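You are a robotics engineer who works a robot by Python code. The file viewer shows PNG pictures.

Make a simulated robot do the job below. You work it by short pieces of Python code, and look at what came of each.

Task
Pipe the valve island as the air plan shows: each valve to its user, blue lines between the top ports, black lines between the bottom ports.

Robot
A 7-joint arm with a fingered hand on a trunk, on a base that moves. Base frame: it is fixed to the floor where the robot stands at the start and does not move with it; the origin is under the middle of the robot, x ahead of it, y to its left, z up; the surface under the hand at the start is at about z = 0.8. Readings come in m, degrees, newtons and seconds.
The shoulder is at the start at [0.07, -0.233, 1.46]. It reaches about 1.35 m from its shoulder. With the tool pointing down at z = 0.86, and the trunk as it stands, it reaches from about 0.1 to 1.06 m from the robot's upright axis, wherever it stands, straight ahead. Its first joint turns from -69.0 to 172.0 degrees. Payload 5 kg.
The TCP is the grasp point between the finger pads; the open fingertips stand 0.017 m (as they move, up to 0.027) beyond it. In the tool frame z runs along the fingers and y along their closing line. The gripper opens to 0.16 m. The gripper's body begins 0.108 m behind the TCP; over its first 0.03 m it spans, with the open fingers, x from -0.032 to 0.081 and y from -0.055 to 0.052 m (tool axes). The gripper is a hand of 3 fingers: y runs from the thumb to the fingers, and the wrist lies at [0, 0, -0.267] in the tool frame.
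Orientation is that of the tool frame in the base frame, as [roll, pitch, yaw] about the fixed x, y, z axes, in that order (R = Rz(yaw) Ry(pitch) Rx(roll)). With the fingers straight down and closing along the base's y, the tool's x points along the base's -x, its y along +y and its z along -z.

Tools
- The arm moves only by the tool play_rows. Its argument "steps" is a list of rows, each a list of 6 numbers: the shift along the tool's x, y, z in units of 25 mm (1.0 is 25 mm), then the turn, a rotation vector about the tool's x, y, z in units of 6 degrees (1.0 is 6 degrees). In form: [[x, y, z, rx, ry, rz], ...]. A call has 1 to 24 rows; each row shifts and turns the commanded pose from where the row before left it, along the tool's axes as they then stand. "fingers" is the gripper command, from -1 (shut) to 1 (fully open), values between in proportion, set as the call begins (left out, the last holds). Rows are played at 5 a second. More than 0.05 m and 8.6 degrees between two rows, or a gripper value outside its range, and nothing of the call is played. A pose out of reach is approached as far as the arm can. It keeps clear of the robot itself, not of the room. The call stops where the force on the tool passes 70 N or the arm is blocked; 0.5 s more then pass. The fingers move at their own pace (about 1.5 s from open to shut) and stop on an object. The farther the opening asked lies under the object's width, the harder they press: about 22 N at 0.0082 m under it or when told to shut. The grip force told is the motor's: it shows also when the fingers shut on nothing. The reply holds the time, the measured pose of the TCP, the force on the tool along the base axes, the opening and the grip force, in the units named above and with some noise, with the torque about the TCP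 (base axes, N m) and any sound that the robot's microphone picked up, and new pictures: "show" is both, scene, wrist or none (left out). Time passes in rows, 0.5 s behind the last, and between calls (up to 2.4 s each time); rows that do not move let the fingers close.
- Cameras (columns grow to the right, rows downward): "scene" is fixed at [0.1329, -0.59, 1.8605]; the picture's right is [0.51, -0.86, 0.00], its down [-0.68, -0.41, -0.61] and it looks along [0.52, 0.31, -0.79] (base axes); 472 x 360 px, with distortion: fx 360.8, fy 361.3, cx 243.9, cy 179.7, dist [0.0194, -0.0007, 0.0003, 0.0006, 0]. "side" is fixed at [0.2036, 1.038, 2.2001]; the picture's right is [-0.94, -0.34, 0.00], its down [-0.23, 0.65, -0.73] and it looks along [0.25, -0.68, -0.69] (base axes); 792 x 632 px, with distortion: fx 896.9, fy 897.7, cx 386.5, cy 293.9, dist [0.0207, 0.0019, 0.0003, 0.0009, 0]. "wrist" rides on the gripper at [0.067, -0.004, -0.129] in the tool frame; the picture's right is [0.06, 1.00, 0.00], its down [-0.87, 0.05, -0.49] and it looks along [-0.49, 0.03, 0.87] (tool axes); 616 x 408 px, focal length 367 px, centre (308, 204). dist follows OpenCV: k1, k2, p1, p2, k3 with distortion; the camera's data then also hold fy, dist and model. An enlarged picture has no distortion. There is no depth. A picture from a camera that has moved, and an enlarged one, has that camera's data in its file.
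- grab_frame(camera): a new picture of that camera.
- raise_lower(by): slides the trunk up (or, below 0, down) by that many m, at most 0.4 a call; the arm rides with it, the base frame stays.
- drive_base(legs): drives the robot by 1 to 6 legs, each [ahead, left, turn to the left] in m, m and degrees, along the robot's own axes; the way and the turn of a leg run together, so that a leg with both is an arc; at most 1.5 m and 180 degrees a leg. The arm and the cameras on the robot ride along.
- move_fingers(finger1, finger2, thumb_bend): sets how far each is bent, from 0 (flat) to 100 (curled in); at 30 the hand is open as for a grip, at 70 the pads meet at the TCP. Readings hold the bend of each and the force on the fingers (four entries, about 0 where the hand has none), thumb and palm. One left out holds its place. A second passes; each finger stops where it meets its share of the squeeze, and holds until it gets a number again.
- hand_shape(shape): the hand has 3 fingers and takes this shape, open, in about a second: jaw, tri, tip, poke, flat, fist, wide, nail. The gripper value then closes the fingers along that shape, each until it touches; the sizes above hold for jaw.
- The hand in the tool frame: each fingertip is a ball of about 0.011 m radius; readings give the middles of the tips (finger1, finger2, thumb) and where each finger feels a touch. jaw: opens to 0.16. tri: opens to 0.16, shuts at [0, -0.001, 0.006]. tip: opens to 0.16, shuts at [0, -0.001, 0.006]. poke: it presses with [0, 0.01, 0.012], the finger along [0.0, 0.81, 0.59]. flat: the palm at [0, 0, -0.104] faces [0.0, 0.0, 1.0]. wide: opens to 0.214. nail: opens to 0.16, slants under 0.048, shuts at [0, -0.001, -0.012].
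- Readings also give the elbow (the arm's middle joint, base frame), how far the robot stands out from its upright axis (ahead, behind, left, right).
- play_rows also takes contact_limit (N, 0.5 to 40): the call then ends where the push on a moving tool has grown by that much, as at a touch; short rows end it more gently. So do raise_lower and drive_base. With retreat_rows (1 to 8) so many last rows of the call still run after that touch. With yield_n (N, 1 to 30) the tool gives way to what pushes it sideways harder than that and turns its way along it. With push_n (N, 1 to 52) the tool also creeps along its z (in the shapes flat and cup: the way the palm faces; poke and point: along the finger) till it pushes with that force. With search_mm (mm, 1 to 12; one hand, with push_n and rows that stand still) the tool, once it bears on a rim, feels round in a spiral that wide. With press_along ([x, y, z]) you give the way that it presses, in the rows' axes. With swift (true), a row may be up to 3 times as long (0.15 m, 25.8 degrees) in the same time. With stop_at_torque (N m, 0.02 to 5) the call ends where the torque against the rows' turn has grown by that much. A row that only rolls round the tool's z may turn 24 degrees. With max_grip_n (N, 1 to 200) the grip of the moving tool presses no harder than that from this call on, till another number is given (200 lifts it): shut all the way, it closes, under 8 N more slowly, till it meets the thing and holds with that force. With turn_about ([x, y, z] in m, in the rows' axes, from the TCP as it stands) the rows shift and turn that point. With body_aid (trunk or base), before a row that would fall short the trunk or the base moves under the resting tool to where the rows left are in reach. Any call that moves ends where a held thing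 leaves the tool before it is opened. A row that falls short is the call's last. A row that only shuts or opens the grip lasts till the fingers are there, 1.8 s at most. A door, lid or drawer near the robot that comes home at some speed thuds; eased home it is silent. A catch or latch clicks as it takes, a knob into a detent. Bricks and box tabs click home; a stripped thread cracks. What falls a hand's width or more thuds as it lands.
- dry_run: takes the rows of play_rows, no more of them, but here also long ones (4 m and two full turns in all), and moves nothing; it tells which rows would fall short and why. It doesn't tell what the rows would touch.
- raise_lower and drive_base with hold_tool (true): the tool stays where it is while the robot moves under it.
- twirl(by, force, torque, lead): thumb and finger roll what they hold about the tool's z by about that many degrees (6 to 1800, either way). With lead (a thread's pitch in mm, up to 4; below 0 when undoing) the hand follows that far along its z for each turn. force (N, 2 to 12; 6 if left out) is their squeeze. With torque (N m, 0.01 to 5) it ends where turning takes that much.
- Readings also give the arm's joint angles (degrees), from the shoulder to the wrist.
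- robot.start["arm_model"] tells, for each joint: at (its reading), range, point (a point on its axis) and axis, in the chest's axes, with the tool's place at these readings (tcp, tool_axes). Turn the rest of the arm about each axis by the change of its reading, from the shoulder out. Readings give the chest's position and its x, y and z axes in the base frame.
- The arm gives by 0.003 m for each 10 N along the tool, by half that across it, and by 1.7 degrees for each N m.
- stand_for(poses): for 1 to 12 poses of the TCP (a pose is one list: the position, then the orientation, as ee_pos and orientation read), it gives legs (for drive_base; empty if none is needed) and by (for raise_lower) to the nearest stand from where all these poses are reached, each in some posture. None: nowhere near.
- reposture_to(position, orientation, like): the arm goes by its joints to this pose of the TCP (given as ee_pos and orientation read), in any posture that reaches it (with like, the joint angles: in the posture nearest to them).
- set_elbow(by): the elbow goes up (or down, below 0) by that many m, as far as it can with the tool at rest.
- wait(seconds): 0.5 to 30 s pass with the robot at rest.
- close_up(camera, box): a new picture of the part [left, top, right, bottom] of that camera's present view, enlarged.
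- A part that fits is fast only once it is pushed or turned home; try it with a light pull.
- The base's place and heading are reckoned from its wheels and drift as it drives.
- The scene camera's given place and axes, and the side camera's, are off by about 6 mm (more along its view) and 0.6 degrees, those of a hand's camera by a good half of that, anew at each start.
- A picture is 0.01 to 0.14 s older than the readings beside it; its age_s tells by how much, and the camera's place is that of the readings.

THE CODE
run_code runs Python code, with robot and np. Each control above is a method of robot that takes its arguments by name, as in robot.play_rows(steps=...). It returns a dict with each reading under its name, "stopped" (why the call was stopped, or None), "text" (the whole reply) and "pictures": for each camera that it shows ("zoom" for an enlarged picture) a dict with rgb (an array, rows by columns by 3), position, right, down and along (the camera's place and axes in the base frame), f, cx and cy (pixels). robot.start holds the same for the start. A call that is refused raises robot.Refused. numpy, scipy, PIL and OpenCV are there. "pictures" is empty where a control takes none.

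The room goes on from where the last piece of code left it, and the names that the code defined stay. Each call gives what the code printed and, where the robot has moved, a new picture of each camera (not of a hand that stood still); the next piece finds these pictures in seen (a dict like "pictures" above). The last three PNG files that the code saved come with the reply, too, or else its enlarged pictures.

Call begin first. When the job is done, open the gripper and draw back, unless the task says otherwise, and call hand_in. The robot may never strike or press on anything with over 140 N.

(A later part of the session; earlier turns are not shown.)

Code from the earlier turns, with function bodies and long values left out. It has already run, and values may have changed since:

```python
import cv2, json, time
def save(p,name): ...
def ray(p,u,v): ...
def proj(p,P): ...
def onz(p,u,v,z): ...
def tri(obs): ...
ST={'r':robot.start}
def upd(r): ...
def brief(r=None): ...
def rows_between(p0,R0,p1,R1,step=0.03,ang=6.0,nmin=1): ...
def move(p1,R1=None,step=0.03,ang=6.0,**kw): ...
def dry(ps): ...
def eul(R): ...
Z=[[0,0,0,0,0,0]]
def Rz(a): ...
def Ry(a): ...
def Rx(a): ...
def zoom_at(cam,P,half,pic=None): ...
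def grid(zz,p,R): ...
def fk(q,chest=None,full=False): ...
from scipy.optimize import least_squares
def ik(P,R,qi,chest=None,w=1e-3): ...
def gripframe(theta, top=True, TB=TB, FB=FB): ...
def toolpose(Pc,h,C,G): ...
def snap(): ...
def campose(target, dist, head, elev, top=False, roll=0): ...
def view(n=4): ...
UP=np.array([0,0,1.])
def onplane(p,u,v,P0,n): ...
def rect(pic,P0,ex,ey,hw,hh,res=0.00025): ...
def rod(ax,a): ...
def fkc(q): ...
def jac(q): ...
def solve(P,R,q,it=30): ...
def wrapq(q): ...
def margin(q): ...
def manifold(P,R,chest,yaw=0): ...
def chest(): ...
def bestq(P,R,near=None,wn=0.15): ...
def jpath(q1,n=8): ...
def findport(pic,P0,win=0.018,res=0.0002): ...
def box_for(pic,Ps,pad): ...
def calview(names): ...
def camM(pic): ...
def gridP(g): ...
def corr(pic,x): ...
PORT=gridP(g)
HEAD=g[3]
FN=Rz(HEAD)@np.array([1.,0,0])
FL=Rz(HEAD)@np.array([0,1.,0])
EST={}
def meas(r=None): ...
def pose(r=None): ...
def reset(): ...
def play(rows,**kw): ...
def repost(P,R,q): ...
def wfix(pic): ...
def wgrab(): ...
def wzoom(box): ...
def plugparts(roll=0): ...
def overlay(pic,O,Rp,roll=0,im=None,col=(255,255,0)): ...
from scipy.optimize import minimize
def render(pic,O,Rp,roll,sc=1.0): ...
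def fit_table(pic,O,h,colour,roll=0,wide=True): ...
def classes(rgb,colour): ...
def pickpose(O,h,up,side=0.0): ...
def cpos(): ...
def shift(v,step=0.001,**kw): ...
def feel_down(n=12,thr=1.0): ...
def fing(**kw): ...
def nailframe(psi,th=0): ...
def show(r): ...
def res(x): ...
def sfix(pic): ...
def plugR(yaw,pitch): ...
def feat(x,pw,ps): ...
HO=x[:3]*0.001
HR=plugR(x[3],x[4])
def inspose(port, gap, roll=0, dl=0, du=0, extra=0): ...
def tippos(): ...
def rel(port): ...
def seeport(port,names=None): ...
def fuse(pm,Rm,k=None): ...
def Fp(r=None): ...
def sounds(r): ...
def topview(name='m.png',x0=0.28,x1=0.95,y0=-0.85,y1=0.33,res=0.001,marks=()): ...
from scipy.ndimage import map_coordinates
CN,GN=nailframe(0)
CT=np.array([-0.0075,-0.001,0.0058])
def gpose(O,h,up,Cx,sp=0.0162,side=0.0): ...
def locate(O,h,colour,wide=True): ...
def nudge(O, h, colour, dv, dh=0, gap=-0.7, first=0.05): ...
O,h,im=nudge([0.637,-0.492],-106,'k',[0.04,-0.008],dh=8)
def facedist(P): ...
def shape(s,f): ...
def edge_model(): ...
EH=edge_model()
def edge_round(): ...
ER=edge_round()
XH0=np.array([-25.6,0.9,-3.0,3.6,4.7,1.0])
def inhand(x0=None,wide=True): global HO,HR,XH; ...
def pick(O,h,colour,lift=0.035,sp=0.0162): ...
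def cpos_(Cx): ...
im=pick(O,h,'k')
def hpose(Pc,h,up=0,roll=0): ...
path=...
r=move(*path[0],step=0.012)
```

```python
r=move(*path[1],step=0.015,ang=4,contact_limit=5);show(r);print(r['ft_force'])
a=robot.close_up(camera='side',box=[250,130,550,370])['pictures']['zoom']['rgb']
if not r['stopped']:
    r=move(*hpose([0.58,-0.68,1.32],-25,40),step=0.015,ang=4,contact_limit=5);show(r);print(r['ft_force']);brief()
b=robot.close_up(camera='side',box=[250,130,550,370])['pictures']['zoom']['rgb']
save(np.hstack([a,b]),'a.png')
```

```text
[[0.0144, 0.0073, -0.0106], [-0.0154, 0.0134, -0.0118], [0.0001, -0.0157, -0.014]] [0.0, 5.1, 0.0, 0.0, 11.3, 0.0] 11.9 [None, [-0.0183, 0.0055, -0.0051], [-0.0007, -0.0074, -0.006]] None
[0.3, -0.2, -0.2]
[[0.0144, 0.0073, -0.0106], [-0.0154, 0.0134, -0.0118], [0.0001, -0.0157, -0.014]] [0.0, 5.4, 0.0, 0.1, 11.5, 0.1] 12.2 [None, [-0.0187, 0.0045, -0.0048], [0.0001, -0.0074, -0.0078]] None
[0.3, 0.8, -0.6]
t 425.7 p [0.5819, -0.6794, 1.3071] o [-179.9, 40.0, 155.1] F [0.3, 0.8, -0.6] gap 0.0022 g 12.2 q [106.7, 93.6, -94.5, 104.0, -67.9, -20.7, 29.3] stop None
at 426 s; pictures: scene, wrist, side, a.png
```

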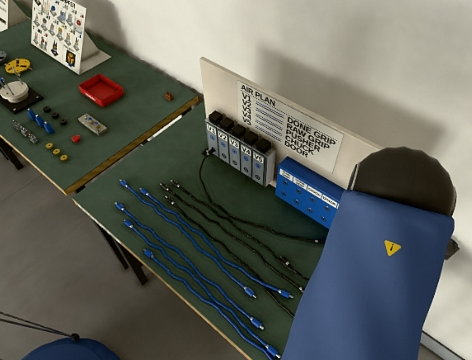

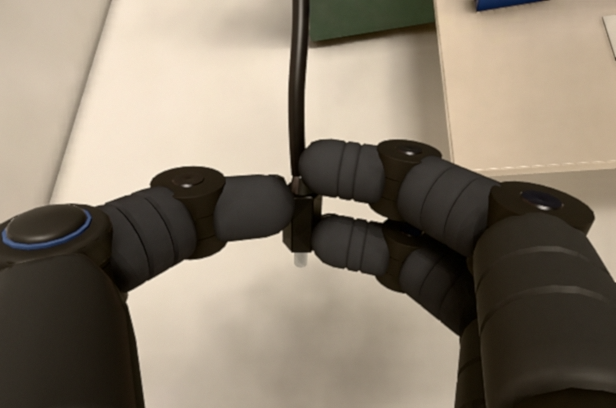

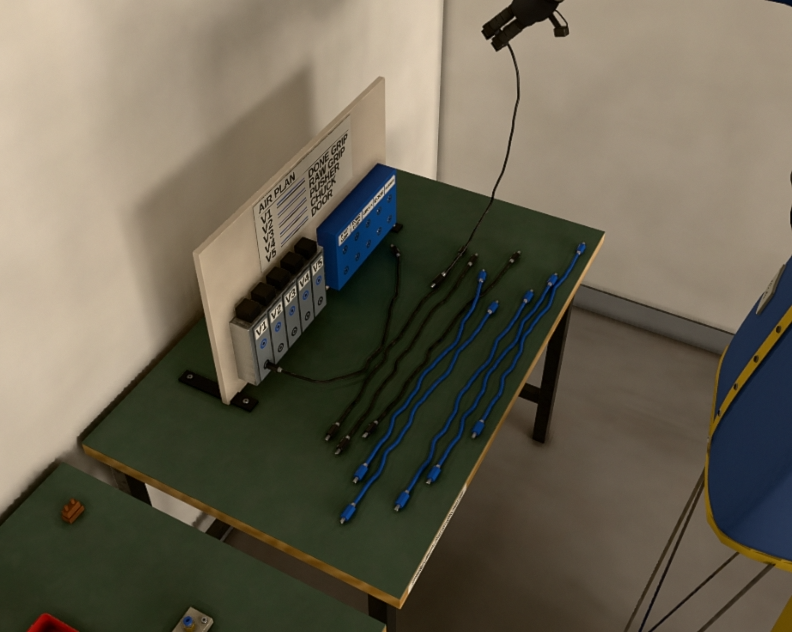

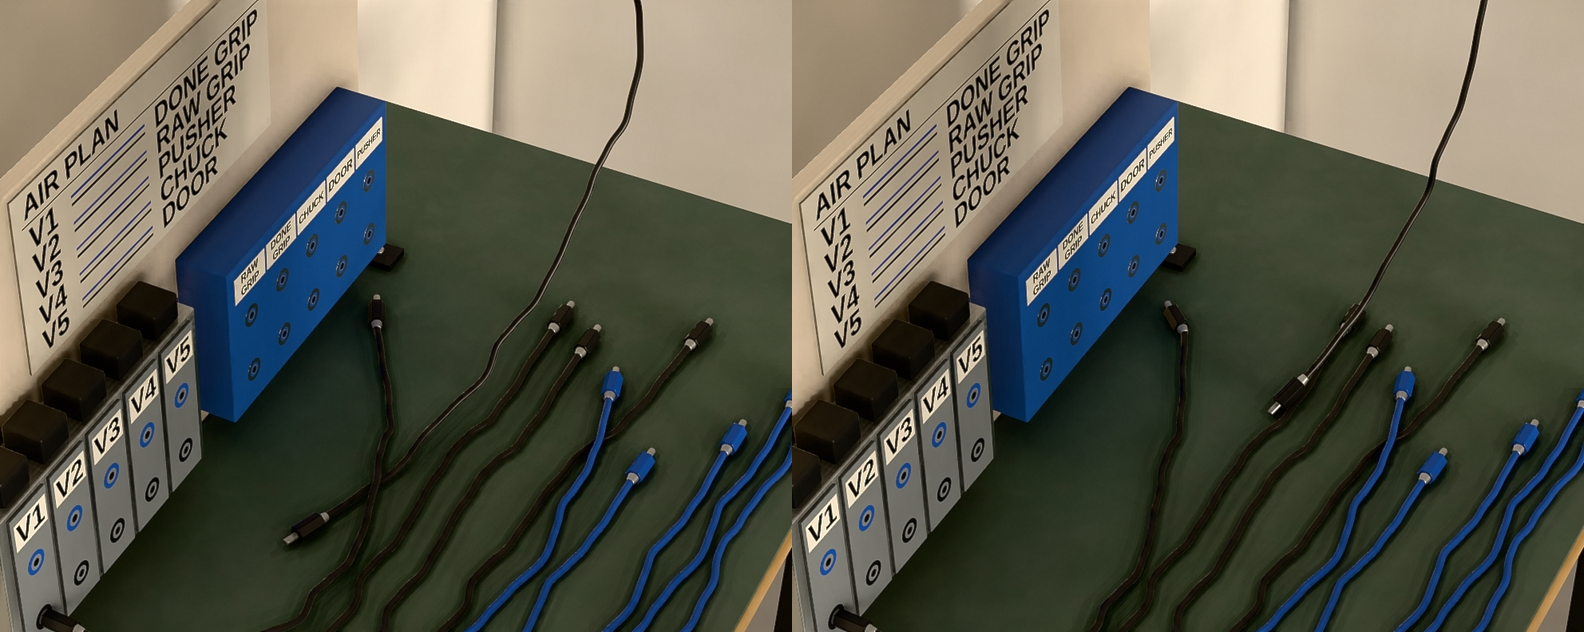

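```python
r=move(*hpose([0.62,-0.50,1.45],HEAD,60),step=0.015,ang=4);brief()
r=move(*hpose([0.63,-0.46,1.55],HEAD,65),step=0.008,ang=4);brief()
print(dry([hpose([0.73,0.15,1.55],HEAD,65)]))
r=move(*hpose([0.73,0.15,1.55],HEAD,65),step=0.015,ang=4);show(r);brief()
r=upd(robot.wait(seconds=2))
```

```text
t 429.4 p [0.6254, -0.4989, 1.4385] o [179.9, 60.0, 172.0] F [0.0, 0.1, 0.0] gap 0.0022 g 11.8 q [107.4, 93.9, -87.5, 121.1, -56.2, -23.6, 26.4] stop None
t 432.6 p [0.6342, -0.4595, 1.5385] o [179.4, 65.1, 171.7] F [-0.4, 0.2, -1.4] gap 0.0022 g 12.2 q [110.0, 89.1, -79.9, 122.2, -63.5, -24.8, 32.7] stop None
every row is in reach
fingertips at the last pose, as now bent (base frame): [[0.72, 0.159, 1.528], [0.732, 0.164, 1.556], [0.72, 0.136, 1.543]]
[[0.0158, 0.0062, -0.0114], [-0.0154, 0.0134, -0.0118], [0.0001, -0.0157, -0.014]] [0.0, 5.2, 0.0, 0.0, 11.8, 0.0] 11.8 [None, [-0.0178, 0.006, -0.0053], [-0.0003, -0.0077, -0.0071]] None
t 443.0 p [0.736, 0.1511, 1.5384] o [179.5, 65.0, 171.8] F [0.3, -0.7, -1.3] gap 0.0021 g 11.8 q [141.0, 10.7, -122.0, 115.6, -71.5, -25.3, 109.5] stop None
at 445 s; pictures: scene, wrist, side
```

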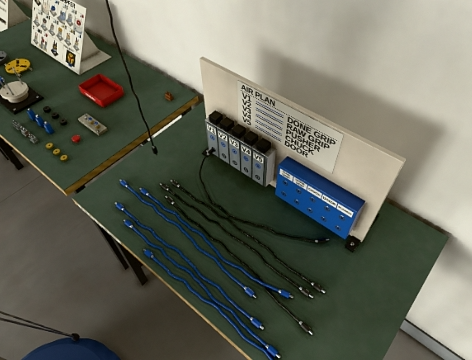

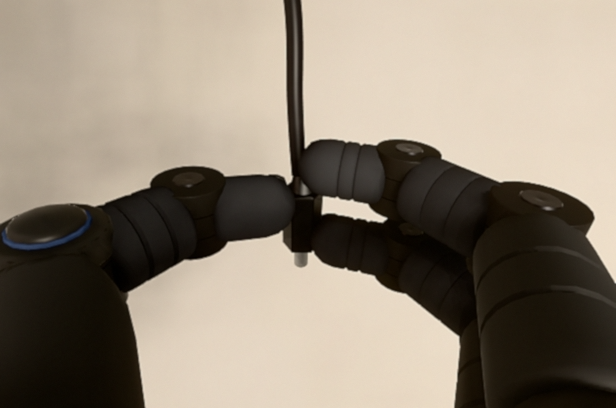

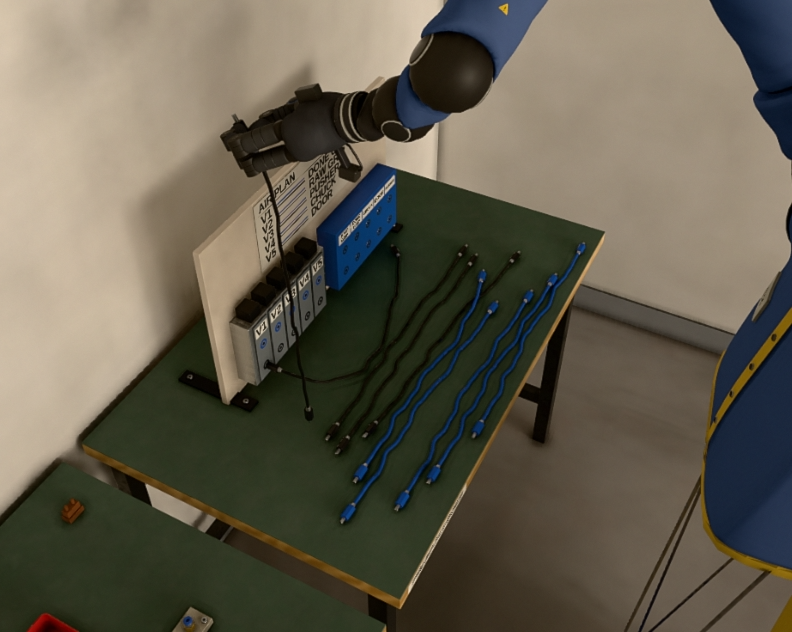

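```python
X,e=tri([(seen['scene'],156,153),(sfix(seen['side']),310,421)]);print(X,e,cpos())
d=np.array([0.75,0.20,0.805])-X
Pc=cpos()+d
r=move(*hpose(Pc+UP*0.02,HEAD,65),step=0.01)
for Pc2,up in ((Pc+np.array([0,-0.06,-0.03]),62),(Pc+np.array([-0.005,-0.17,-0.12]),55),(Pc+np.array([-0.02,-0.30,-0.27]),40)):
    r=move(*hpose(Pc2,HEAD,up),step=0.012,ang=4);brief()
a=robot.close_up(camera='side',box=[180,280,480,520])['pictures']['zoom']['rgb'];save(a,'a.png')
```

```text
[0.7015 0.1094 0.9086] [0.0027, 0.0027] [0.7291 0.1505 1.5503]
t 452.5 p [0.7867, 0.1799, 1.4059] o [179.3, 61.9, 171.0] F [-0.6, 0.2, -1.2] gap 0.0021 g 11.8 q [130.1, 5.3, -126.4, 108.8, -67.9, -30.7, 110.4] stop None
t 455.9 p [0.7786, 0.0705, 1.3145] o [-179.7, 54.8, 171.8] F [-0.5, -0.8, -0.7] gap 0.0021 g 12.6 q [122.2, 19.2, -125.3, 113.9, -66.2, -35.6, 100.6] stop None
t 459.9 p [0.7604, -0.0567, 1.1646] o [179.6, 39.9, 171.7] F [0.7, -0.2, 0.4] gap 0.0021 g 11.8 q [109.9, 36.4, -123.1, 112.6, -58.1, -32.7, 79.8] stop None
at 460 s; pictures: scene, wrist, side, a.png
```

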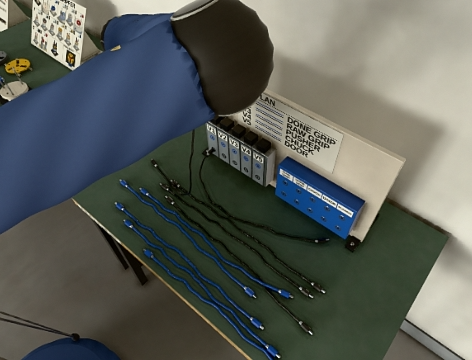

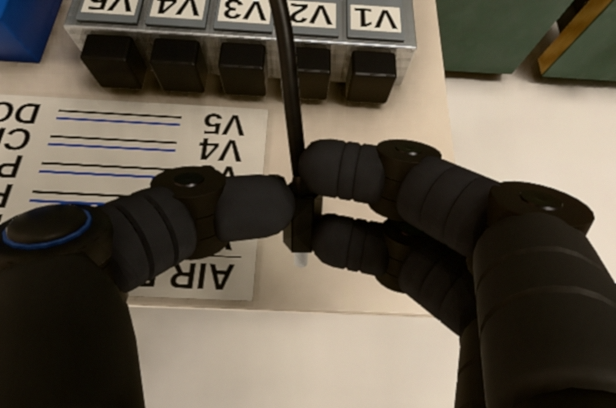

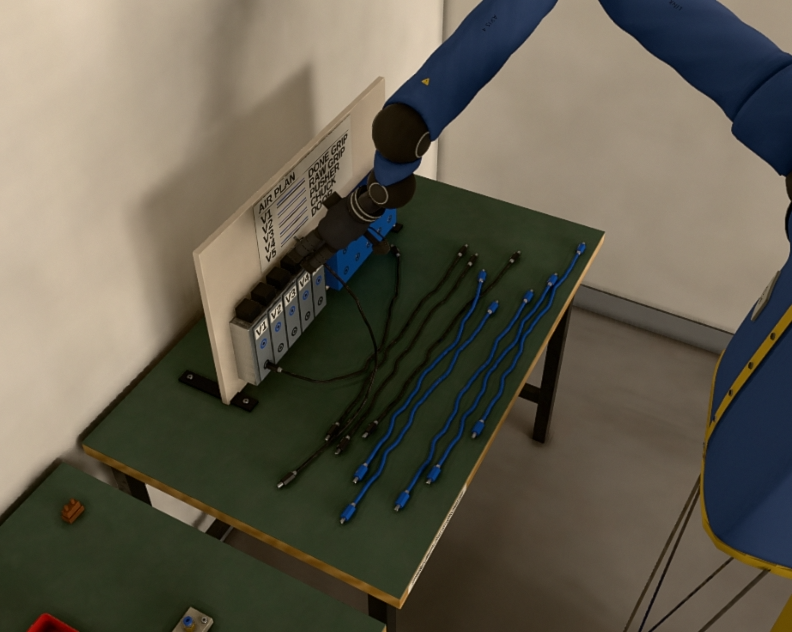

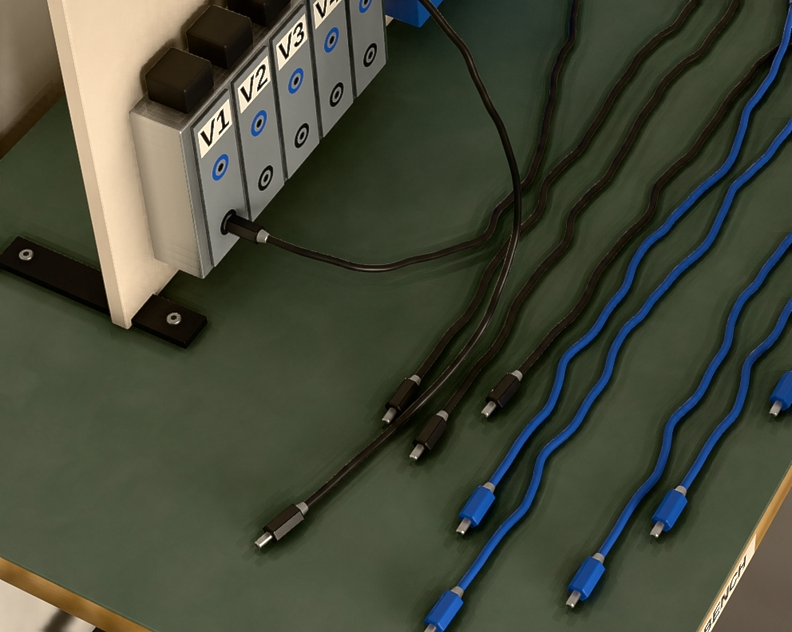

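```python
def findring(pic,P0,win=0.006,res=0.0001):
    H,W=pic['rgb'].shape[:2];uv=proj(pic,P0)[0]
    if not(20<uv[0]<W-20 and 20<uv[1]<H-20): return None
    hw=win+0.0125;im=np.log(rect(pic,P0,-FL,-UP,hw,hw,res).astype(np.float32)+15)
    b=cv2.GaussianBlur(im,(0,0),2.0);gx=cv2.Sobel(b,cv2.CV_32F,1,0)/4;gy=cv2.Sobel(b,cv2.CV_32F,0,1)/4
    Gs=[(gx*gx).mean(2),(gx*gy).mean(2),(gy*gy).mean(2)];m=np.sqrt(Gs[0]+Gs[2])+1e-6;k=(m/(m+0.03))/m**2
    A=((Gs[0]-Gs[2])*k).astype(np.float32);B=(2*Gs[1]*k).astype(np.float32)
    n=int(round(0.012/res));yy,xx=np.mgrid[-n:n+1,-n:n+1]*res;rr=np.hypot(xx,yy);t=np.arctan2(yy,xx)
    w=sum(np.exp(-0.5*((rr-r0)/0.0003)**2)/r0 for r0 in (0.0035,0.0042,0.0064,0.0104));w/=w.sum()
    sc=cv2.matchTemplate(A,(w*np.cos(2*t)).astype(np.float32),cv2.TM_CCORR)+cv2.matchTemplate(B,(w*np.sin(2*t)).astype(np.float32),cv2.TM_CCORR)
    j,i=np.unravel_index(sc.argmax(),sc.shape);c=(sc.shape[0]-1)/2
    X=P0-FL*(i-c)*res-UP*(j-c)*res
    return proj(pic,X)[0],float(sc.max()),X
def seeport(port,names=None):
    wp=wgrab();i=int(port[1]);names=names or [port]+[f'{port[0]}{j}{port[2]}' for j in (i+1,) if j<=5]
    zz=wzoom(box_for(wp,[PORT[n] for n in names],34));obs={};scs={}
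    for n in names:
        f=findring(zz,PORT[n])
        if f: scs[n]=round(f[1],2)
        if f and f[1]>0.3: obs[n]=f[0]
    if port not in obs: print('port not seen',scs);return None
    def rs(t):
        q=dict(zz);q['position']=zz['position']+t*0.001
        return np.r_[np.concatenate([(proj(q,PORT[n])[0]-uv)/(0.5 if n==port else 1.5) for n,uv in obs.items()]),t/0.8]
    t=least_squares(rs,np.zeros(3)).x;EST['p']=EST['p']+t*0.001;EST['n']=8;EST['lock']=True
    print('seen',scs,'corr',t.round(1),'rel',rel(port));zz['position']=zz['position']+t*0.001
    p,R=pose();im=overlay(zz,p+R@HO,R@HR,XH[5],im=(255*(zz['rgb']/255.)**0.7).astype(np.uint8))
    for n in obs:
        for r0 in (0.0035,0.0104):
            a=np.linspace(0,2*np.pi,16,endpoint=False)
            for u,v in proj(zz,PORT[n]+r0*(np.outer(np.cos(a),FL)+np.outer(np.sin(a),UP))): cv2.circle(im,(int(u),int(v)),1,(255,0,0),-1)
    return im
def approach(port,roll=0,extra=0):
    EST['lock']=False
    P,R=inspose(port,0.06,roll,extra=extra);r=move(P+UP*0.01,R,step=0.015,ang=4)
    P,R=inspose(port,0.022,roll,extra=extra);r=move(P,R,step=0.008);show(r);brief()
    a=inhand(XH,wide=False)
    b=seeport(port)
    return a if b is None else np.hstack([a,b])
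r=move(*hpose([0.70,-0.24,1.0],HEAD,15),step=0.015,ang=4)
im=approach('U1b');save(im,'a.png')
```

```text
[[0.0156, 0.0071, -0.0109], [-0.0154, 0.0134, -0.0118], [0.0001, -0.0157, -0.014]] [0.1, 5.2, 0.0, 0.0, 12.0, 0.0] 12.1 [None, [-0.0187, 0.0059, -0.0042], [-0.0012, -0.0081, -0.0072]] None
t 468.0 p [0.7487, -0.3259, 0.8715] o [179.9, 3.7, 169.4] F [0.5, -0.4, -0.7] gap 0.0021 g 12.1 q [85.9, 43.7, -119.9, 72.4, -54.9, 3.7, 42.4] stop None
inhand [-23.6  -0.2  -3.2   2.2   3.6   0.7] score 0.61 tip [-35.6   0.3  -2.4]
seen {'U1b': 0.8, 'U2b': 0.81} corr [ 0.2 -1.  -0.4] rel [-21.8  -1.9  -0.1]
at 468 s; pictures: scene, wrist, side, a.png
```

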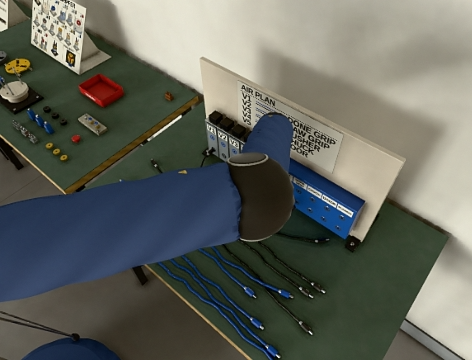

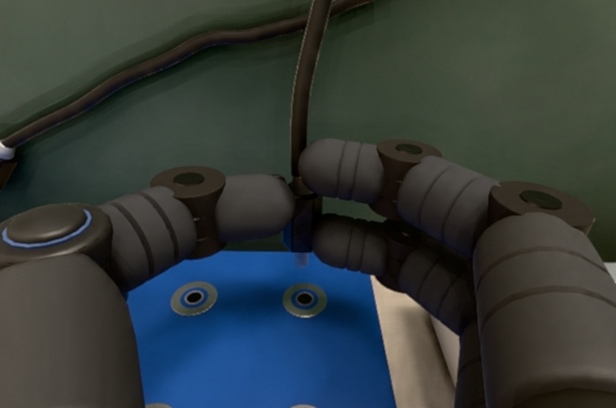

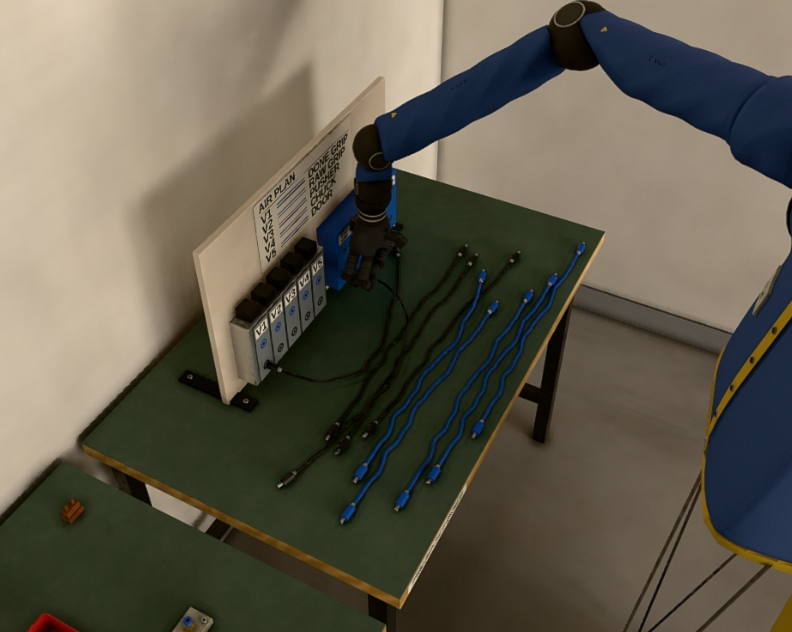

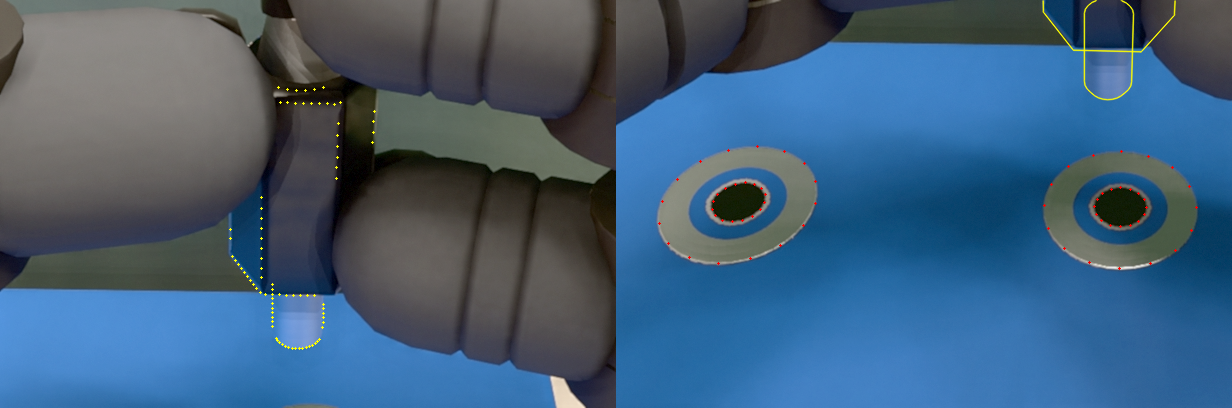

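```python
DONE=['V1b']
def insert(port,roll=0,extra=0,du=0.0003,dl=0,fmax=20):
    P,R=inspose(port,0.012,roll,dl,du,extra);r=move(P,R,step=0.004)
    seeport(port)
    P,R=inspose(port,0.001,roll,dl,du,extra);r=move(P,R,step=0.003)
    return push(port,fmax)
def push(port,fmax=20):
    log=[];snap=False;lat=np.zeros(3)
    for i in range(22):
        r=shift(FN*0.001+lat,step=0.002);F=Fp();d=rel(port)[0];s=sounds(r);log.append(f'{d:.0f}:{F[0]:.0f},{F[1]:.0f},{F[2]:.0f}'+(str(s) if s else ''))
        lat=(FL*F[1]*(abs(F[1])>1.6)+UP*F[2]*(abs(F[2])>1.6))*0.00018
        if any('snap' in x for x in s): snap=True;break
        if r['stopped'] or (d<4.5 and F[0]<-4.5) or F[0]<-fmax: break
    print(' '.join(log));print(r['finger forces'],r['ft_torque'],r.get('touch'),rel(port))
    return snap
def finish(port):
    log=[]
    r=shift(FN*0.0007);log.append(Fp()[0])
    for i in range(10):
        r=shift(-FN*0.001);log.append(Fp()[0])
        if Fp()[0]>4.0: break
    held=Fp()[0]>4.0;print('pull',log,held)
    if not held: return False
    r=shift(FN*0.0014);print('seat',rel(port),Fp())
    r=play(Z*5,fingers=-0.68);print(r['finger forces'],Fp(),sounds(r))
    p,R=pose();r=shift(-FN*0.004,step=0.002);r=shift(-R[:,2]*0.035-FN*0.015,step=0.008);print(Fp(),sounds(r))
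    wp=wgrab();zz=wzoom(box_for(wp,[PORT[port]-FN*0.012],60));save(overlay(zz,PORT[port]-FN*0.001,Rz(HEAD),im=(255*(zz['rgb']/255.)**0.7).astype(np.uint8)),'seat.png')
    EST['lock']=False
    r=shift(UP*0.07-FN*0.07,step=0.02);DONE.append(port);return True
ok=insert('U1b')
if ok: finish('U1b')
```

```text
seen {'U1b': 0.79, 'U2b': 0.8} corr [ 0.2 -0.3 -0.1] rel [-11.8  -0.3   0.2]
-0:-0,-0,0 1:0,0,-0 2:0,-0,-0 3:-1,0,-2 4:-1,0,-1 5:-3,1,-1 6:-4,-0,0 7:-4,0,1 8:-4,1,-1 9:-7,1,0 10:-8,-1,-1 11:-9,-0,0 12:-10,0,1 13:-12,1,1 14:-12,-0,1 15:-15,-0,1 16:-18,1,2 17:-21,1,3['heard: snap']
[0.0, 18.0, 0.0, 0.0, 15.1, 0.5] [-0.03, -0.28, 0.29] [None, [-0.0205, 0.0162, -0.0105], [0.0, -0.0075, -0.0053]] [17.  -0.   0.2]
pull [np.float64(-20.7), np.float64(-18.6), np.float64(-16.5), np.float64(-13.4), np.float64(-9.9), np.float64(-5.0), np.float64(-3.0), np.float64(-1.5), np.float64(3.8), np.float64(4.6)] True
seat [10.   0.8 -0.5] [ 1.6 -0.1 -3.4]
[0.0, 1.2, 0.1, 0.0, 0.0, 0.0] [-0.3 -0.3 -0.5] []
[ 1.5 -0.5  0. ] []
at 489 s; pictures: scene, wrist, side, seat.png
```

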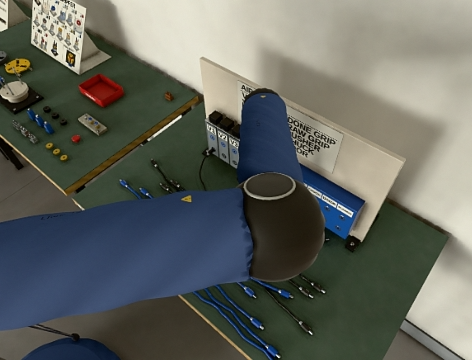

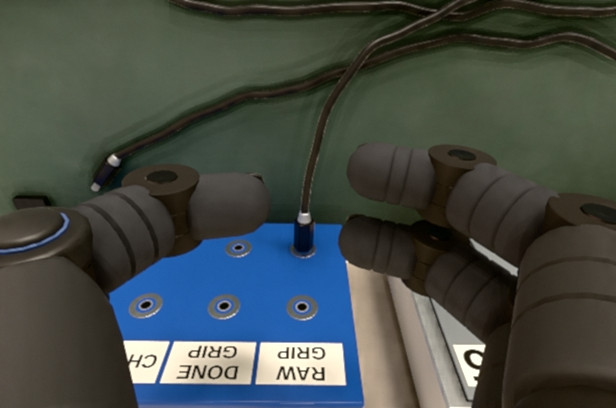

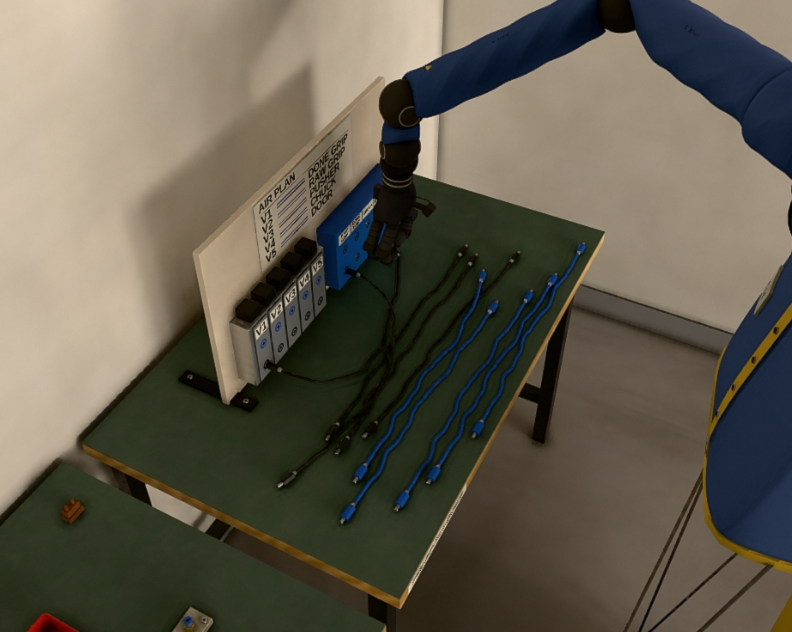

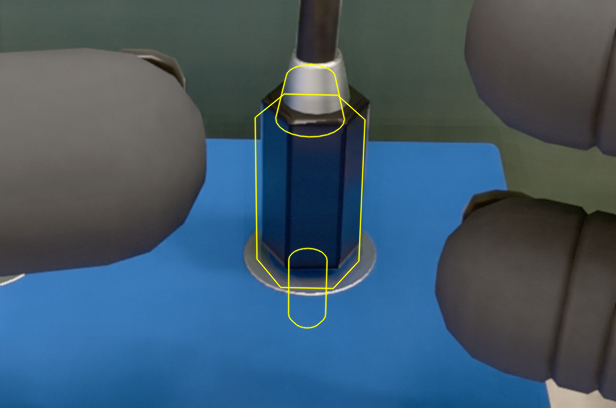

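```python
def seatview(ports,name='seats.png',gap=0.001):
    tiles=[]
    for n in ports:
        sz=sfix(zoom_at('side',PORT[n],66));u,v=proj(sz,PORT[n]-FN*0.014)[0];k=4
        x0=int(u-65);y0=int(v-45);im=cv2.resize((255*(sz['rgb'][max(y0,0):y0+90,max(x0,0):x0+130]/255.)**0.65).astype(np.uint8),None,fx=k,fy=k,interpolation=cv2.INTER_CUBIC)
        q=dict(sz,f=sz['f']*k,cx=(sz['cx']-x0)*k,cy=(sz['cy']-y0)*k,rgb=im)
        for kk,vv in plugparts(0).items():
            if kk=='cone':
                cv2.polylines(im,[cv2.convexHull((proj(q,PORT[n]-FN*gap+vv@Rz(HEAD).T)*16).astype(np.int32))],True,(255,255,0),1,cv2.LINE_AA,4)
        a=np.linspace(0,2*np.pi,24,endpoint=False)
        for uu,vv in proj(q,PORT[n]+0.0104*(np.outer(np.cos(a),FL)+np.outer(np.sin(a),UP))): cv2.circle(im,(int(uu),int(vv)),1,(255,0,0),-1)
        cv2.putText(im,n,(5,20),0,0.7,(255,255,0),2);tiles.append(cv2.resize(im,(520,360)))
    while len(tiles)%3 and len(tiles)>3: tiles.append(tiles[0]*0)
    save(np.vstack([np.hstack(tiles[i:i+3]) for i in range(0,len(tiles),3)]),name)
seatview(['V1b','U1b']);topview()
```

```text
at 489 s; pictures: seats.png, m.png
```

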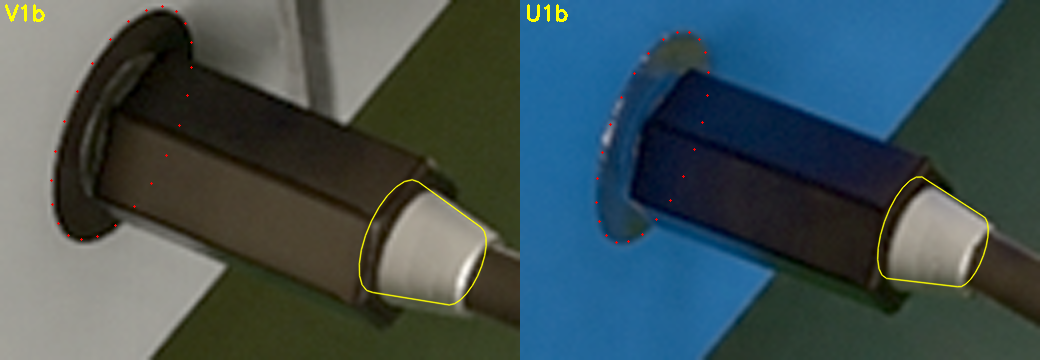

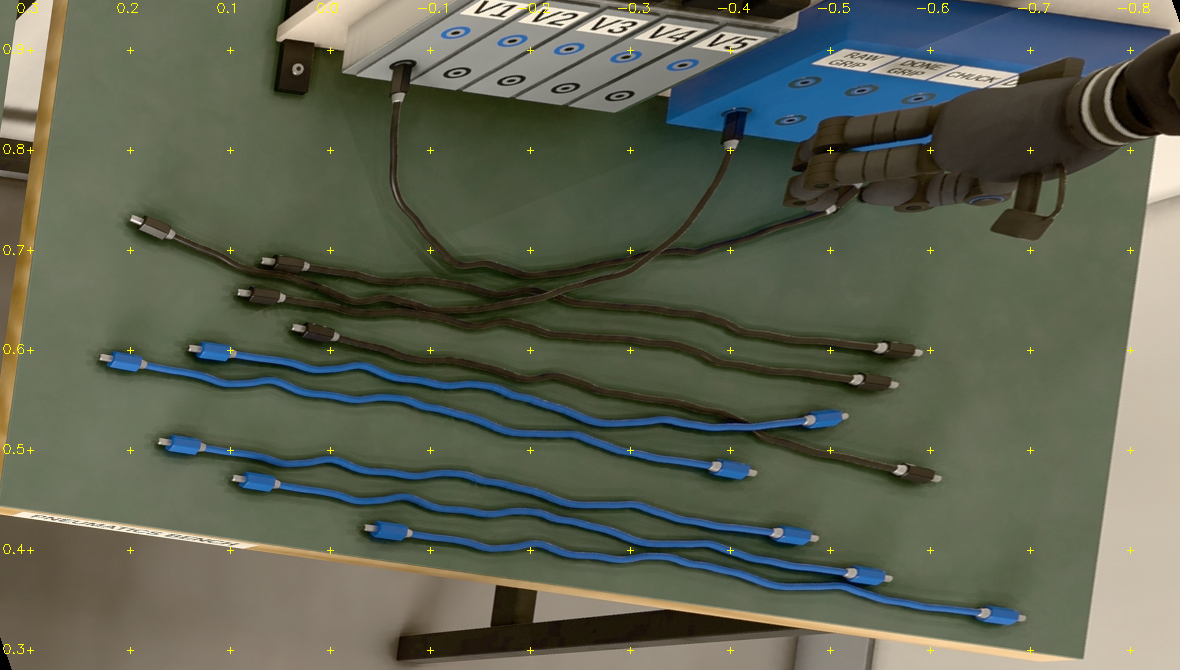

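```python
XH0=np.array([-25.0,0.3,-3.0,3.0,4.2,0.0])
def goto_pick(O,h,z=1.0):
    p,R=pose();P,R1=gpose(O,h,z-0.807,CN)
    if p[2]<z-0.03: move([p[0],p[1],z-0.012],R)
    t=dry([(P,R1),gpose(O,h,0.004,CN)]);print(t.split('\n')[0][:300])
    r=move(P,R1);brief()
O=[0.727,0.186];h=66
goto_pick(O,h)
im=pick(O,h,'k',sp=0.0178);save(im,'a.png')
```

```text
every row is in reach
t 492.5 p [0.7193, 0.1661, 0.9928] o [179.7, -0.3, -114.1] F [-1.1, 0.0, -0.2] gap 0.0261 g 0.0 q [90.8, 12.9, -113.0, 79.4, -67.8, 4.9, 1.6] stop None
plug [0.7264 0.1896 0.807 ] 66.5 [0.81 0.72]
plug [0.7273 0.1898 0.807 ] 66.3 [0.83 0.71]
down 6 [0.72   0.1737 0.8102] [1.2, 0.3, 0.1, 0.0, 0.8, 0.0] [-0.2, 0.2, 2.0] [[0.018, 0.0174, -0.0017], None, [0.0001, -0.0252, -0.0016]]
[[0.0153, 0.0067, -0.0118], [-0.0149, 0.0164, -0.0113], [-0.0004, -0.0198, -0.0125]] [1.7, 1.8, 0.0, 0.0, 5.5, 0.1] 4.4 [[0.0152, 0.0071, -0.0022], [-0.0157, 0.007, -0.0099], [-0.0001, -0.0115, -0.0084]] None
[[0.0146, 0.0067, -0.0111], [-0.0141, 0.0141, -0.0118], [0.0002, -0.0167, -0.0144]] [0.0, 1.5, 0.0, 0.1, 4.1, 0.0] 5.3 [None, [-0.0174, 0.0053, -0.0062], [0.0007, -0.0092, -0.009]] None
[[0.0146, 0.0067, -0.0111], [-0.0141, 0.0141, -0.0118], [0.0002, -0.0167, -0.0144]] [0.0, 1.5, 0.0, 0.1, 4.1, 0.0] 4.6 [None, [-0.0162, 0.006, -0.0061], [0.0012, -0.0089, -0.0093]] None
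inhand [-25.5   0.8  -2.7   5.3   4.7   1.4] score 0.67 tip [-37.4   1.9  -1.7]
at 505 s; pictures: scene, wrist, side, a.png
```

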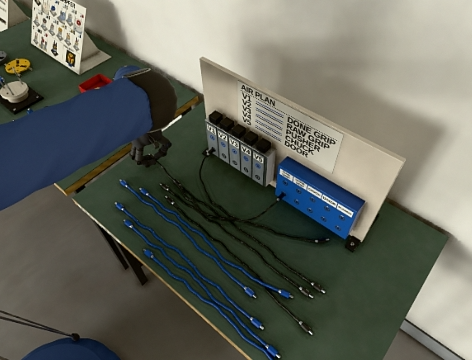

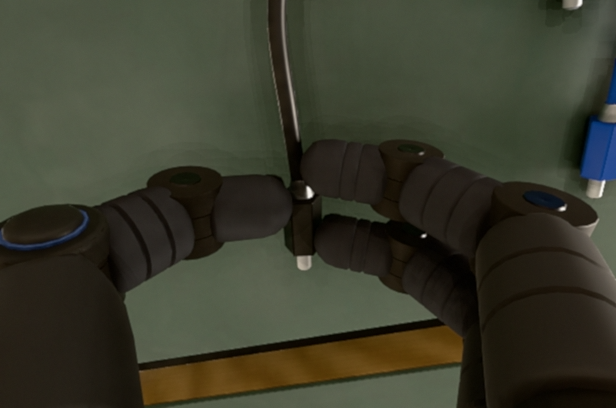

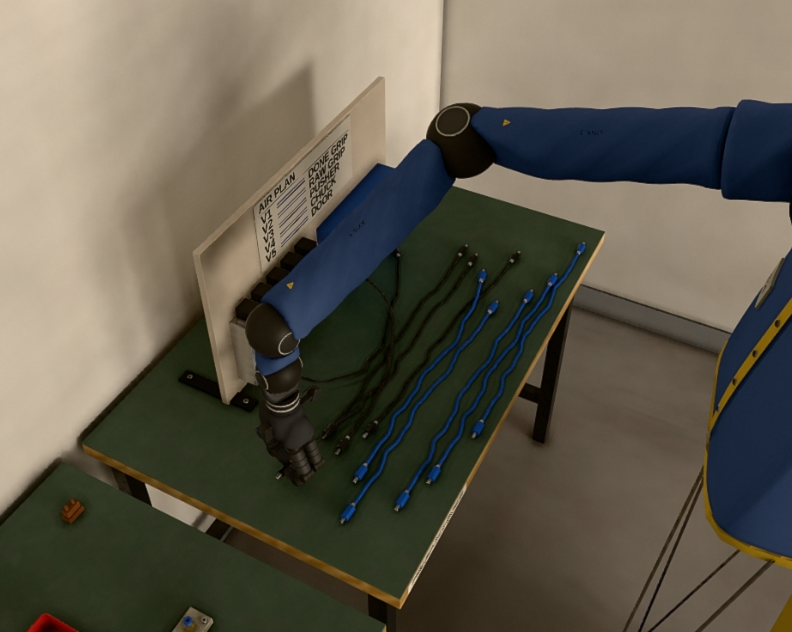

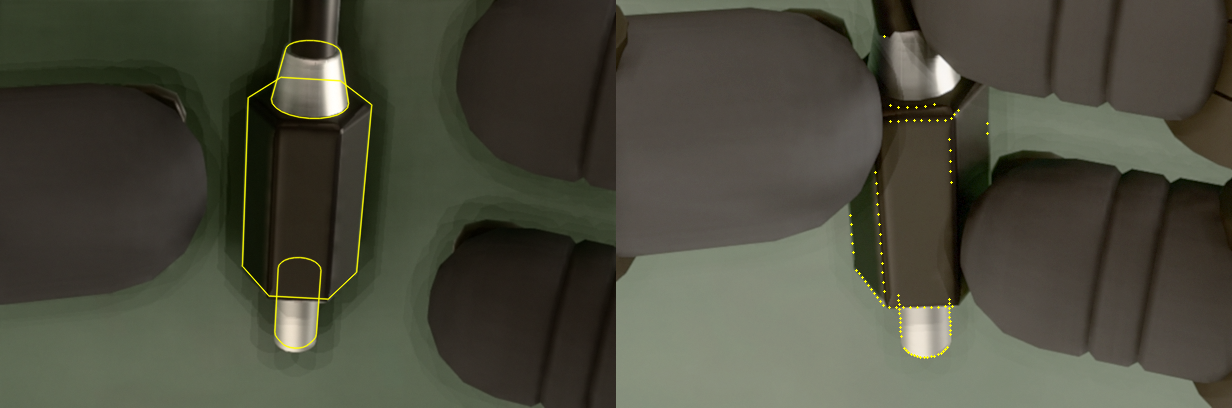

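```python
r=play(Z*8,fingers=-1,max_grip_n=14);show(r)
if r['grasp_force']<8:
    r=play(Z*8,max_grip_n=200);show(r)
print(r['text'])
```

```text
[[0.0146, 0.0067, -0.0111], [-0.0141, 0.0141, -0.0118], [0.0002, -0.0167, -0.0144]] [0.0, 1.5, 0.0, 0.0, 4.1, 0.0] 5.0 [None, [-0.0175, 0.006, -0.0057], [0.001, -0.0086, -0.0085]] None
[[0.0146, 0.0067, -0.0111], [-0.0141, 0.0141, -0.0118], [0.0002, -0.0167, -0.0144]] [0.1, 1.5, 0.0, 0.0, 4.1, 0.0] 5.3 [None, [-0.017, 0.0063, -0.0066], [0.0012, -0.0089, -0.009]] None
t: 508.7
ee_pos: [0.7169, 0.1669, 0.8331]
orientation: [179.9, 0.3, -113.7]
ft_force: [0.0, 0.6, 0.4]
mean force: [-0.04, 0.18, -0.08]
ft_torque: [0.0, -0.01, 0.01]
finger_gap: 0.0046
grasp_force: 5.3
shape: nail
bend: [75.0, 73.0, 58.0]
finger forces: [0.1, 1.5, 0.0, 0.0, 4.1, 0.0]
fingertips: [[0.0146, 0.0067, -0.0111], [-0.0141, 0.0141, -0.0118], [0.0002, -0.0167, -0.0144]]
touch: [-, [-0.017, 0.0063, -0.0066], [0.0012, -0.0089, -0.009]]
joint angles: [79.5, 9.6, -115.6, 68.4, -60.6, -0.2, -4.9]
elbow: [0.4999, -0.1384, 1.4036]
joints allow a turn about the tool's z of: [190.0, -180.0]
trunk travel left (down, up): [-0.913, 0.027]
robot x, y, heading: [-0.1194, 0.1555, 0.0]
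stands out: [0.919, 0.28, 0.28, 0.395]
chest position: [-0.1105, 0.1491, 1.5219]
chest axes: [[1.0, 0.0024, -0.0055], [-0.0024, 1.0, 0.0021], [0.0055, -0.0021, 1.0]]
at 509 s; pictures: scene, wrist, side
```

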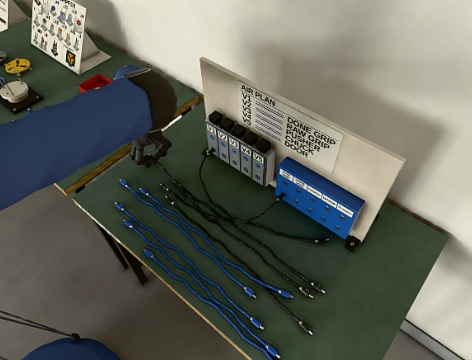

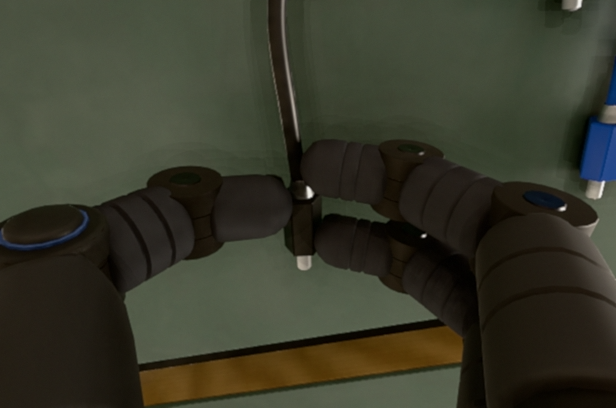

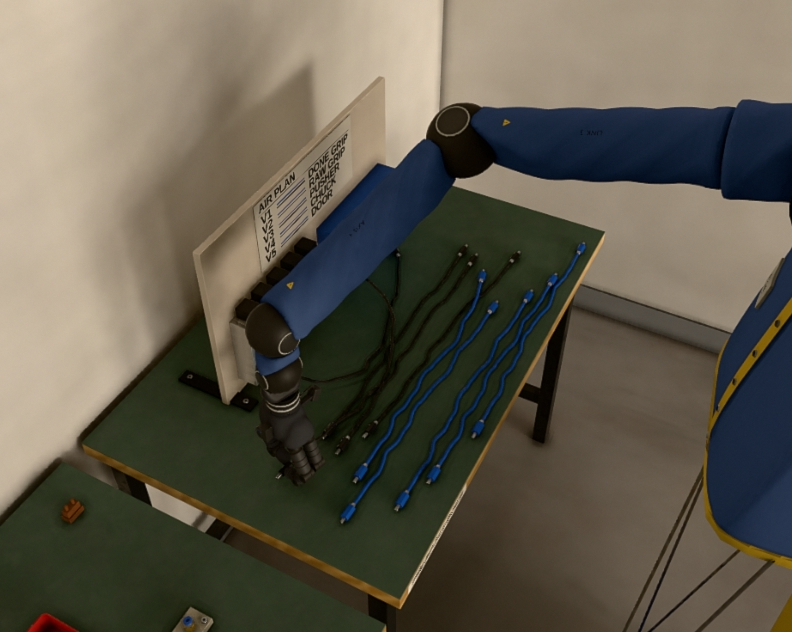

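```python
def putdown():
    z=cpos_(CN)[2]
    if z>0.819: r=shift(UP*(0.818-z),step=0.006)
    r=shift(-UP*0.012,step=0.001,contact_limit=2.5)
    r=play(Z*5,fingers=-0.68);r=shift(UP*0.03,step=0.01)
def pick(O,h,colour,lift=0.035,sp=0.0175,g0=6,g1=12):
    EST['lock']=False
    P,R=gpose(O,h,0.055,CN,sp);r=move(P,R)
    shape('nail',-0.68)
    O,h,im,sc=locate(O,h,colour)
    P,R=gpose(O,h,0.024,CN,sp);r=move(P,R,step=0.015)
    O,h,im,sc=locate(O,h,colour,False)
    if min(sc)<0.45: print('bad fit');return im
    P,R=gpose(O,h,0.009,CN,sp);r=move(P,R,step=0.005)
    feel_down(thr=1.0)
    if cpos_(CN)[2]>0.8135: print('too high');return im
    r=play(Z*10,fingers=-1,max_grip_n=g0,push_n=3);show(r)
    r=play(Z*5,fingers=-1,max_grip_n=g1);show(r)
    r=shift(UP*0.016,step=0.004);show(r)
    if r['stopped']: return im
    r=shift(UP*(lift-0.016),step=0.008);show(r)
    return np.hstack([im,inhand()])
putdown()
im=pick([0.727,0.19],67,'k');save(im,'a.png')
```

```text
STOPPED: stopped in row 8: the force on the tool changed by as much as was asked; the commanded pose now lies on the row's line, as far along as the tool got
plug [0.7258 0.1897 0.807 ] 68.6 [0.84 0.73]
plug [0.7267 0.1889 0.807 ] 69.0 [0.83 0.71]
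down 7 [0.7207 0.1723 0.8097] [0.7, 0.9, 0.0, 0.0, 1.8, 0.0] [0.1, -1.1, 2.7] [[0.011, 0.0173, -0.0013], [-0.0193, 0.0192, -0.0017], [0.0001, -0.0251, -0.0014]]
[[0.015, 0.0065, -0.0118], [-0.0149, 0.0168, -0.0115], [0.0002, -0.018, -0.013]] [1.3, 2.3, 0.0, 0.0, 5.9, 0.0] 4.7 [[0.0151, 0.0063, -0.0005], [-0.0162, 0.0105, -0.0086], [0.0011, -0.0103, -0.0089]] None
[[0.015, 0.0065, -0.0118], [-0.0149, 0.0168, -0.0115], [0.0002, -0.018, -0.013]] [1.1, 2.5, 0.0, 0.0, 5.9, 0.0] 5.2 [[0.0156, 0.0069, -0.001], [-0.0167, 0.0092, -0.0082], [0.0007, -0.0093, -0.0089]] None
[[0.0148, 0.0067, -0.0115], [-0.0149, 0.0168, -0.0115], [0.0002, -0.018, -0.013]] [0.0, 2.0, 0.0, 0.0, 4.7, 0.0] 4.9 [None, [-0.0164, 0.0076, -0.0081], [0.001, -0.0089, -0.0088]] None
[[0.0148, 0.0067, -0.0115], [-0.0149, 0.0168, -0.0115], [0.0002, -0.018, -0.013]] [0.0, 1.8, 0.0, 0.0, 4.6, 0.1] 4.8 [None, [-0.0159, 0.0079, -0.0079], [0.0009, -0.0082, -0.0092]] None
inhand [-27.3   2.3  -5.3   6.1  -0.6   1.7] score 0.68 tip [-39.3   3.6  -5.5]
at 528 s; pictures: scene, wrist, side, a.png
```

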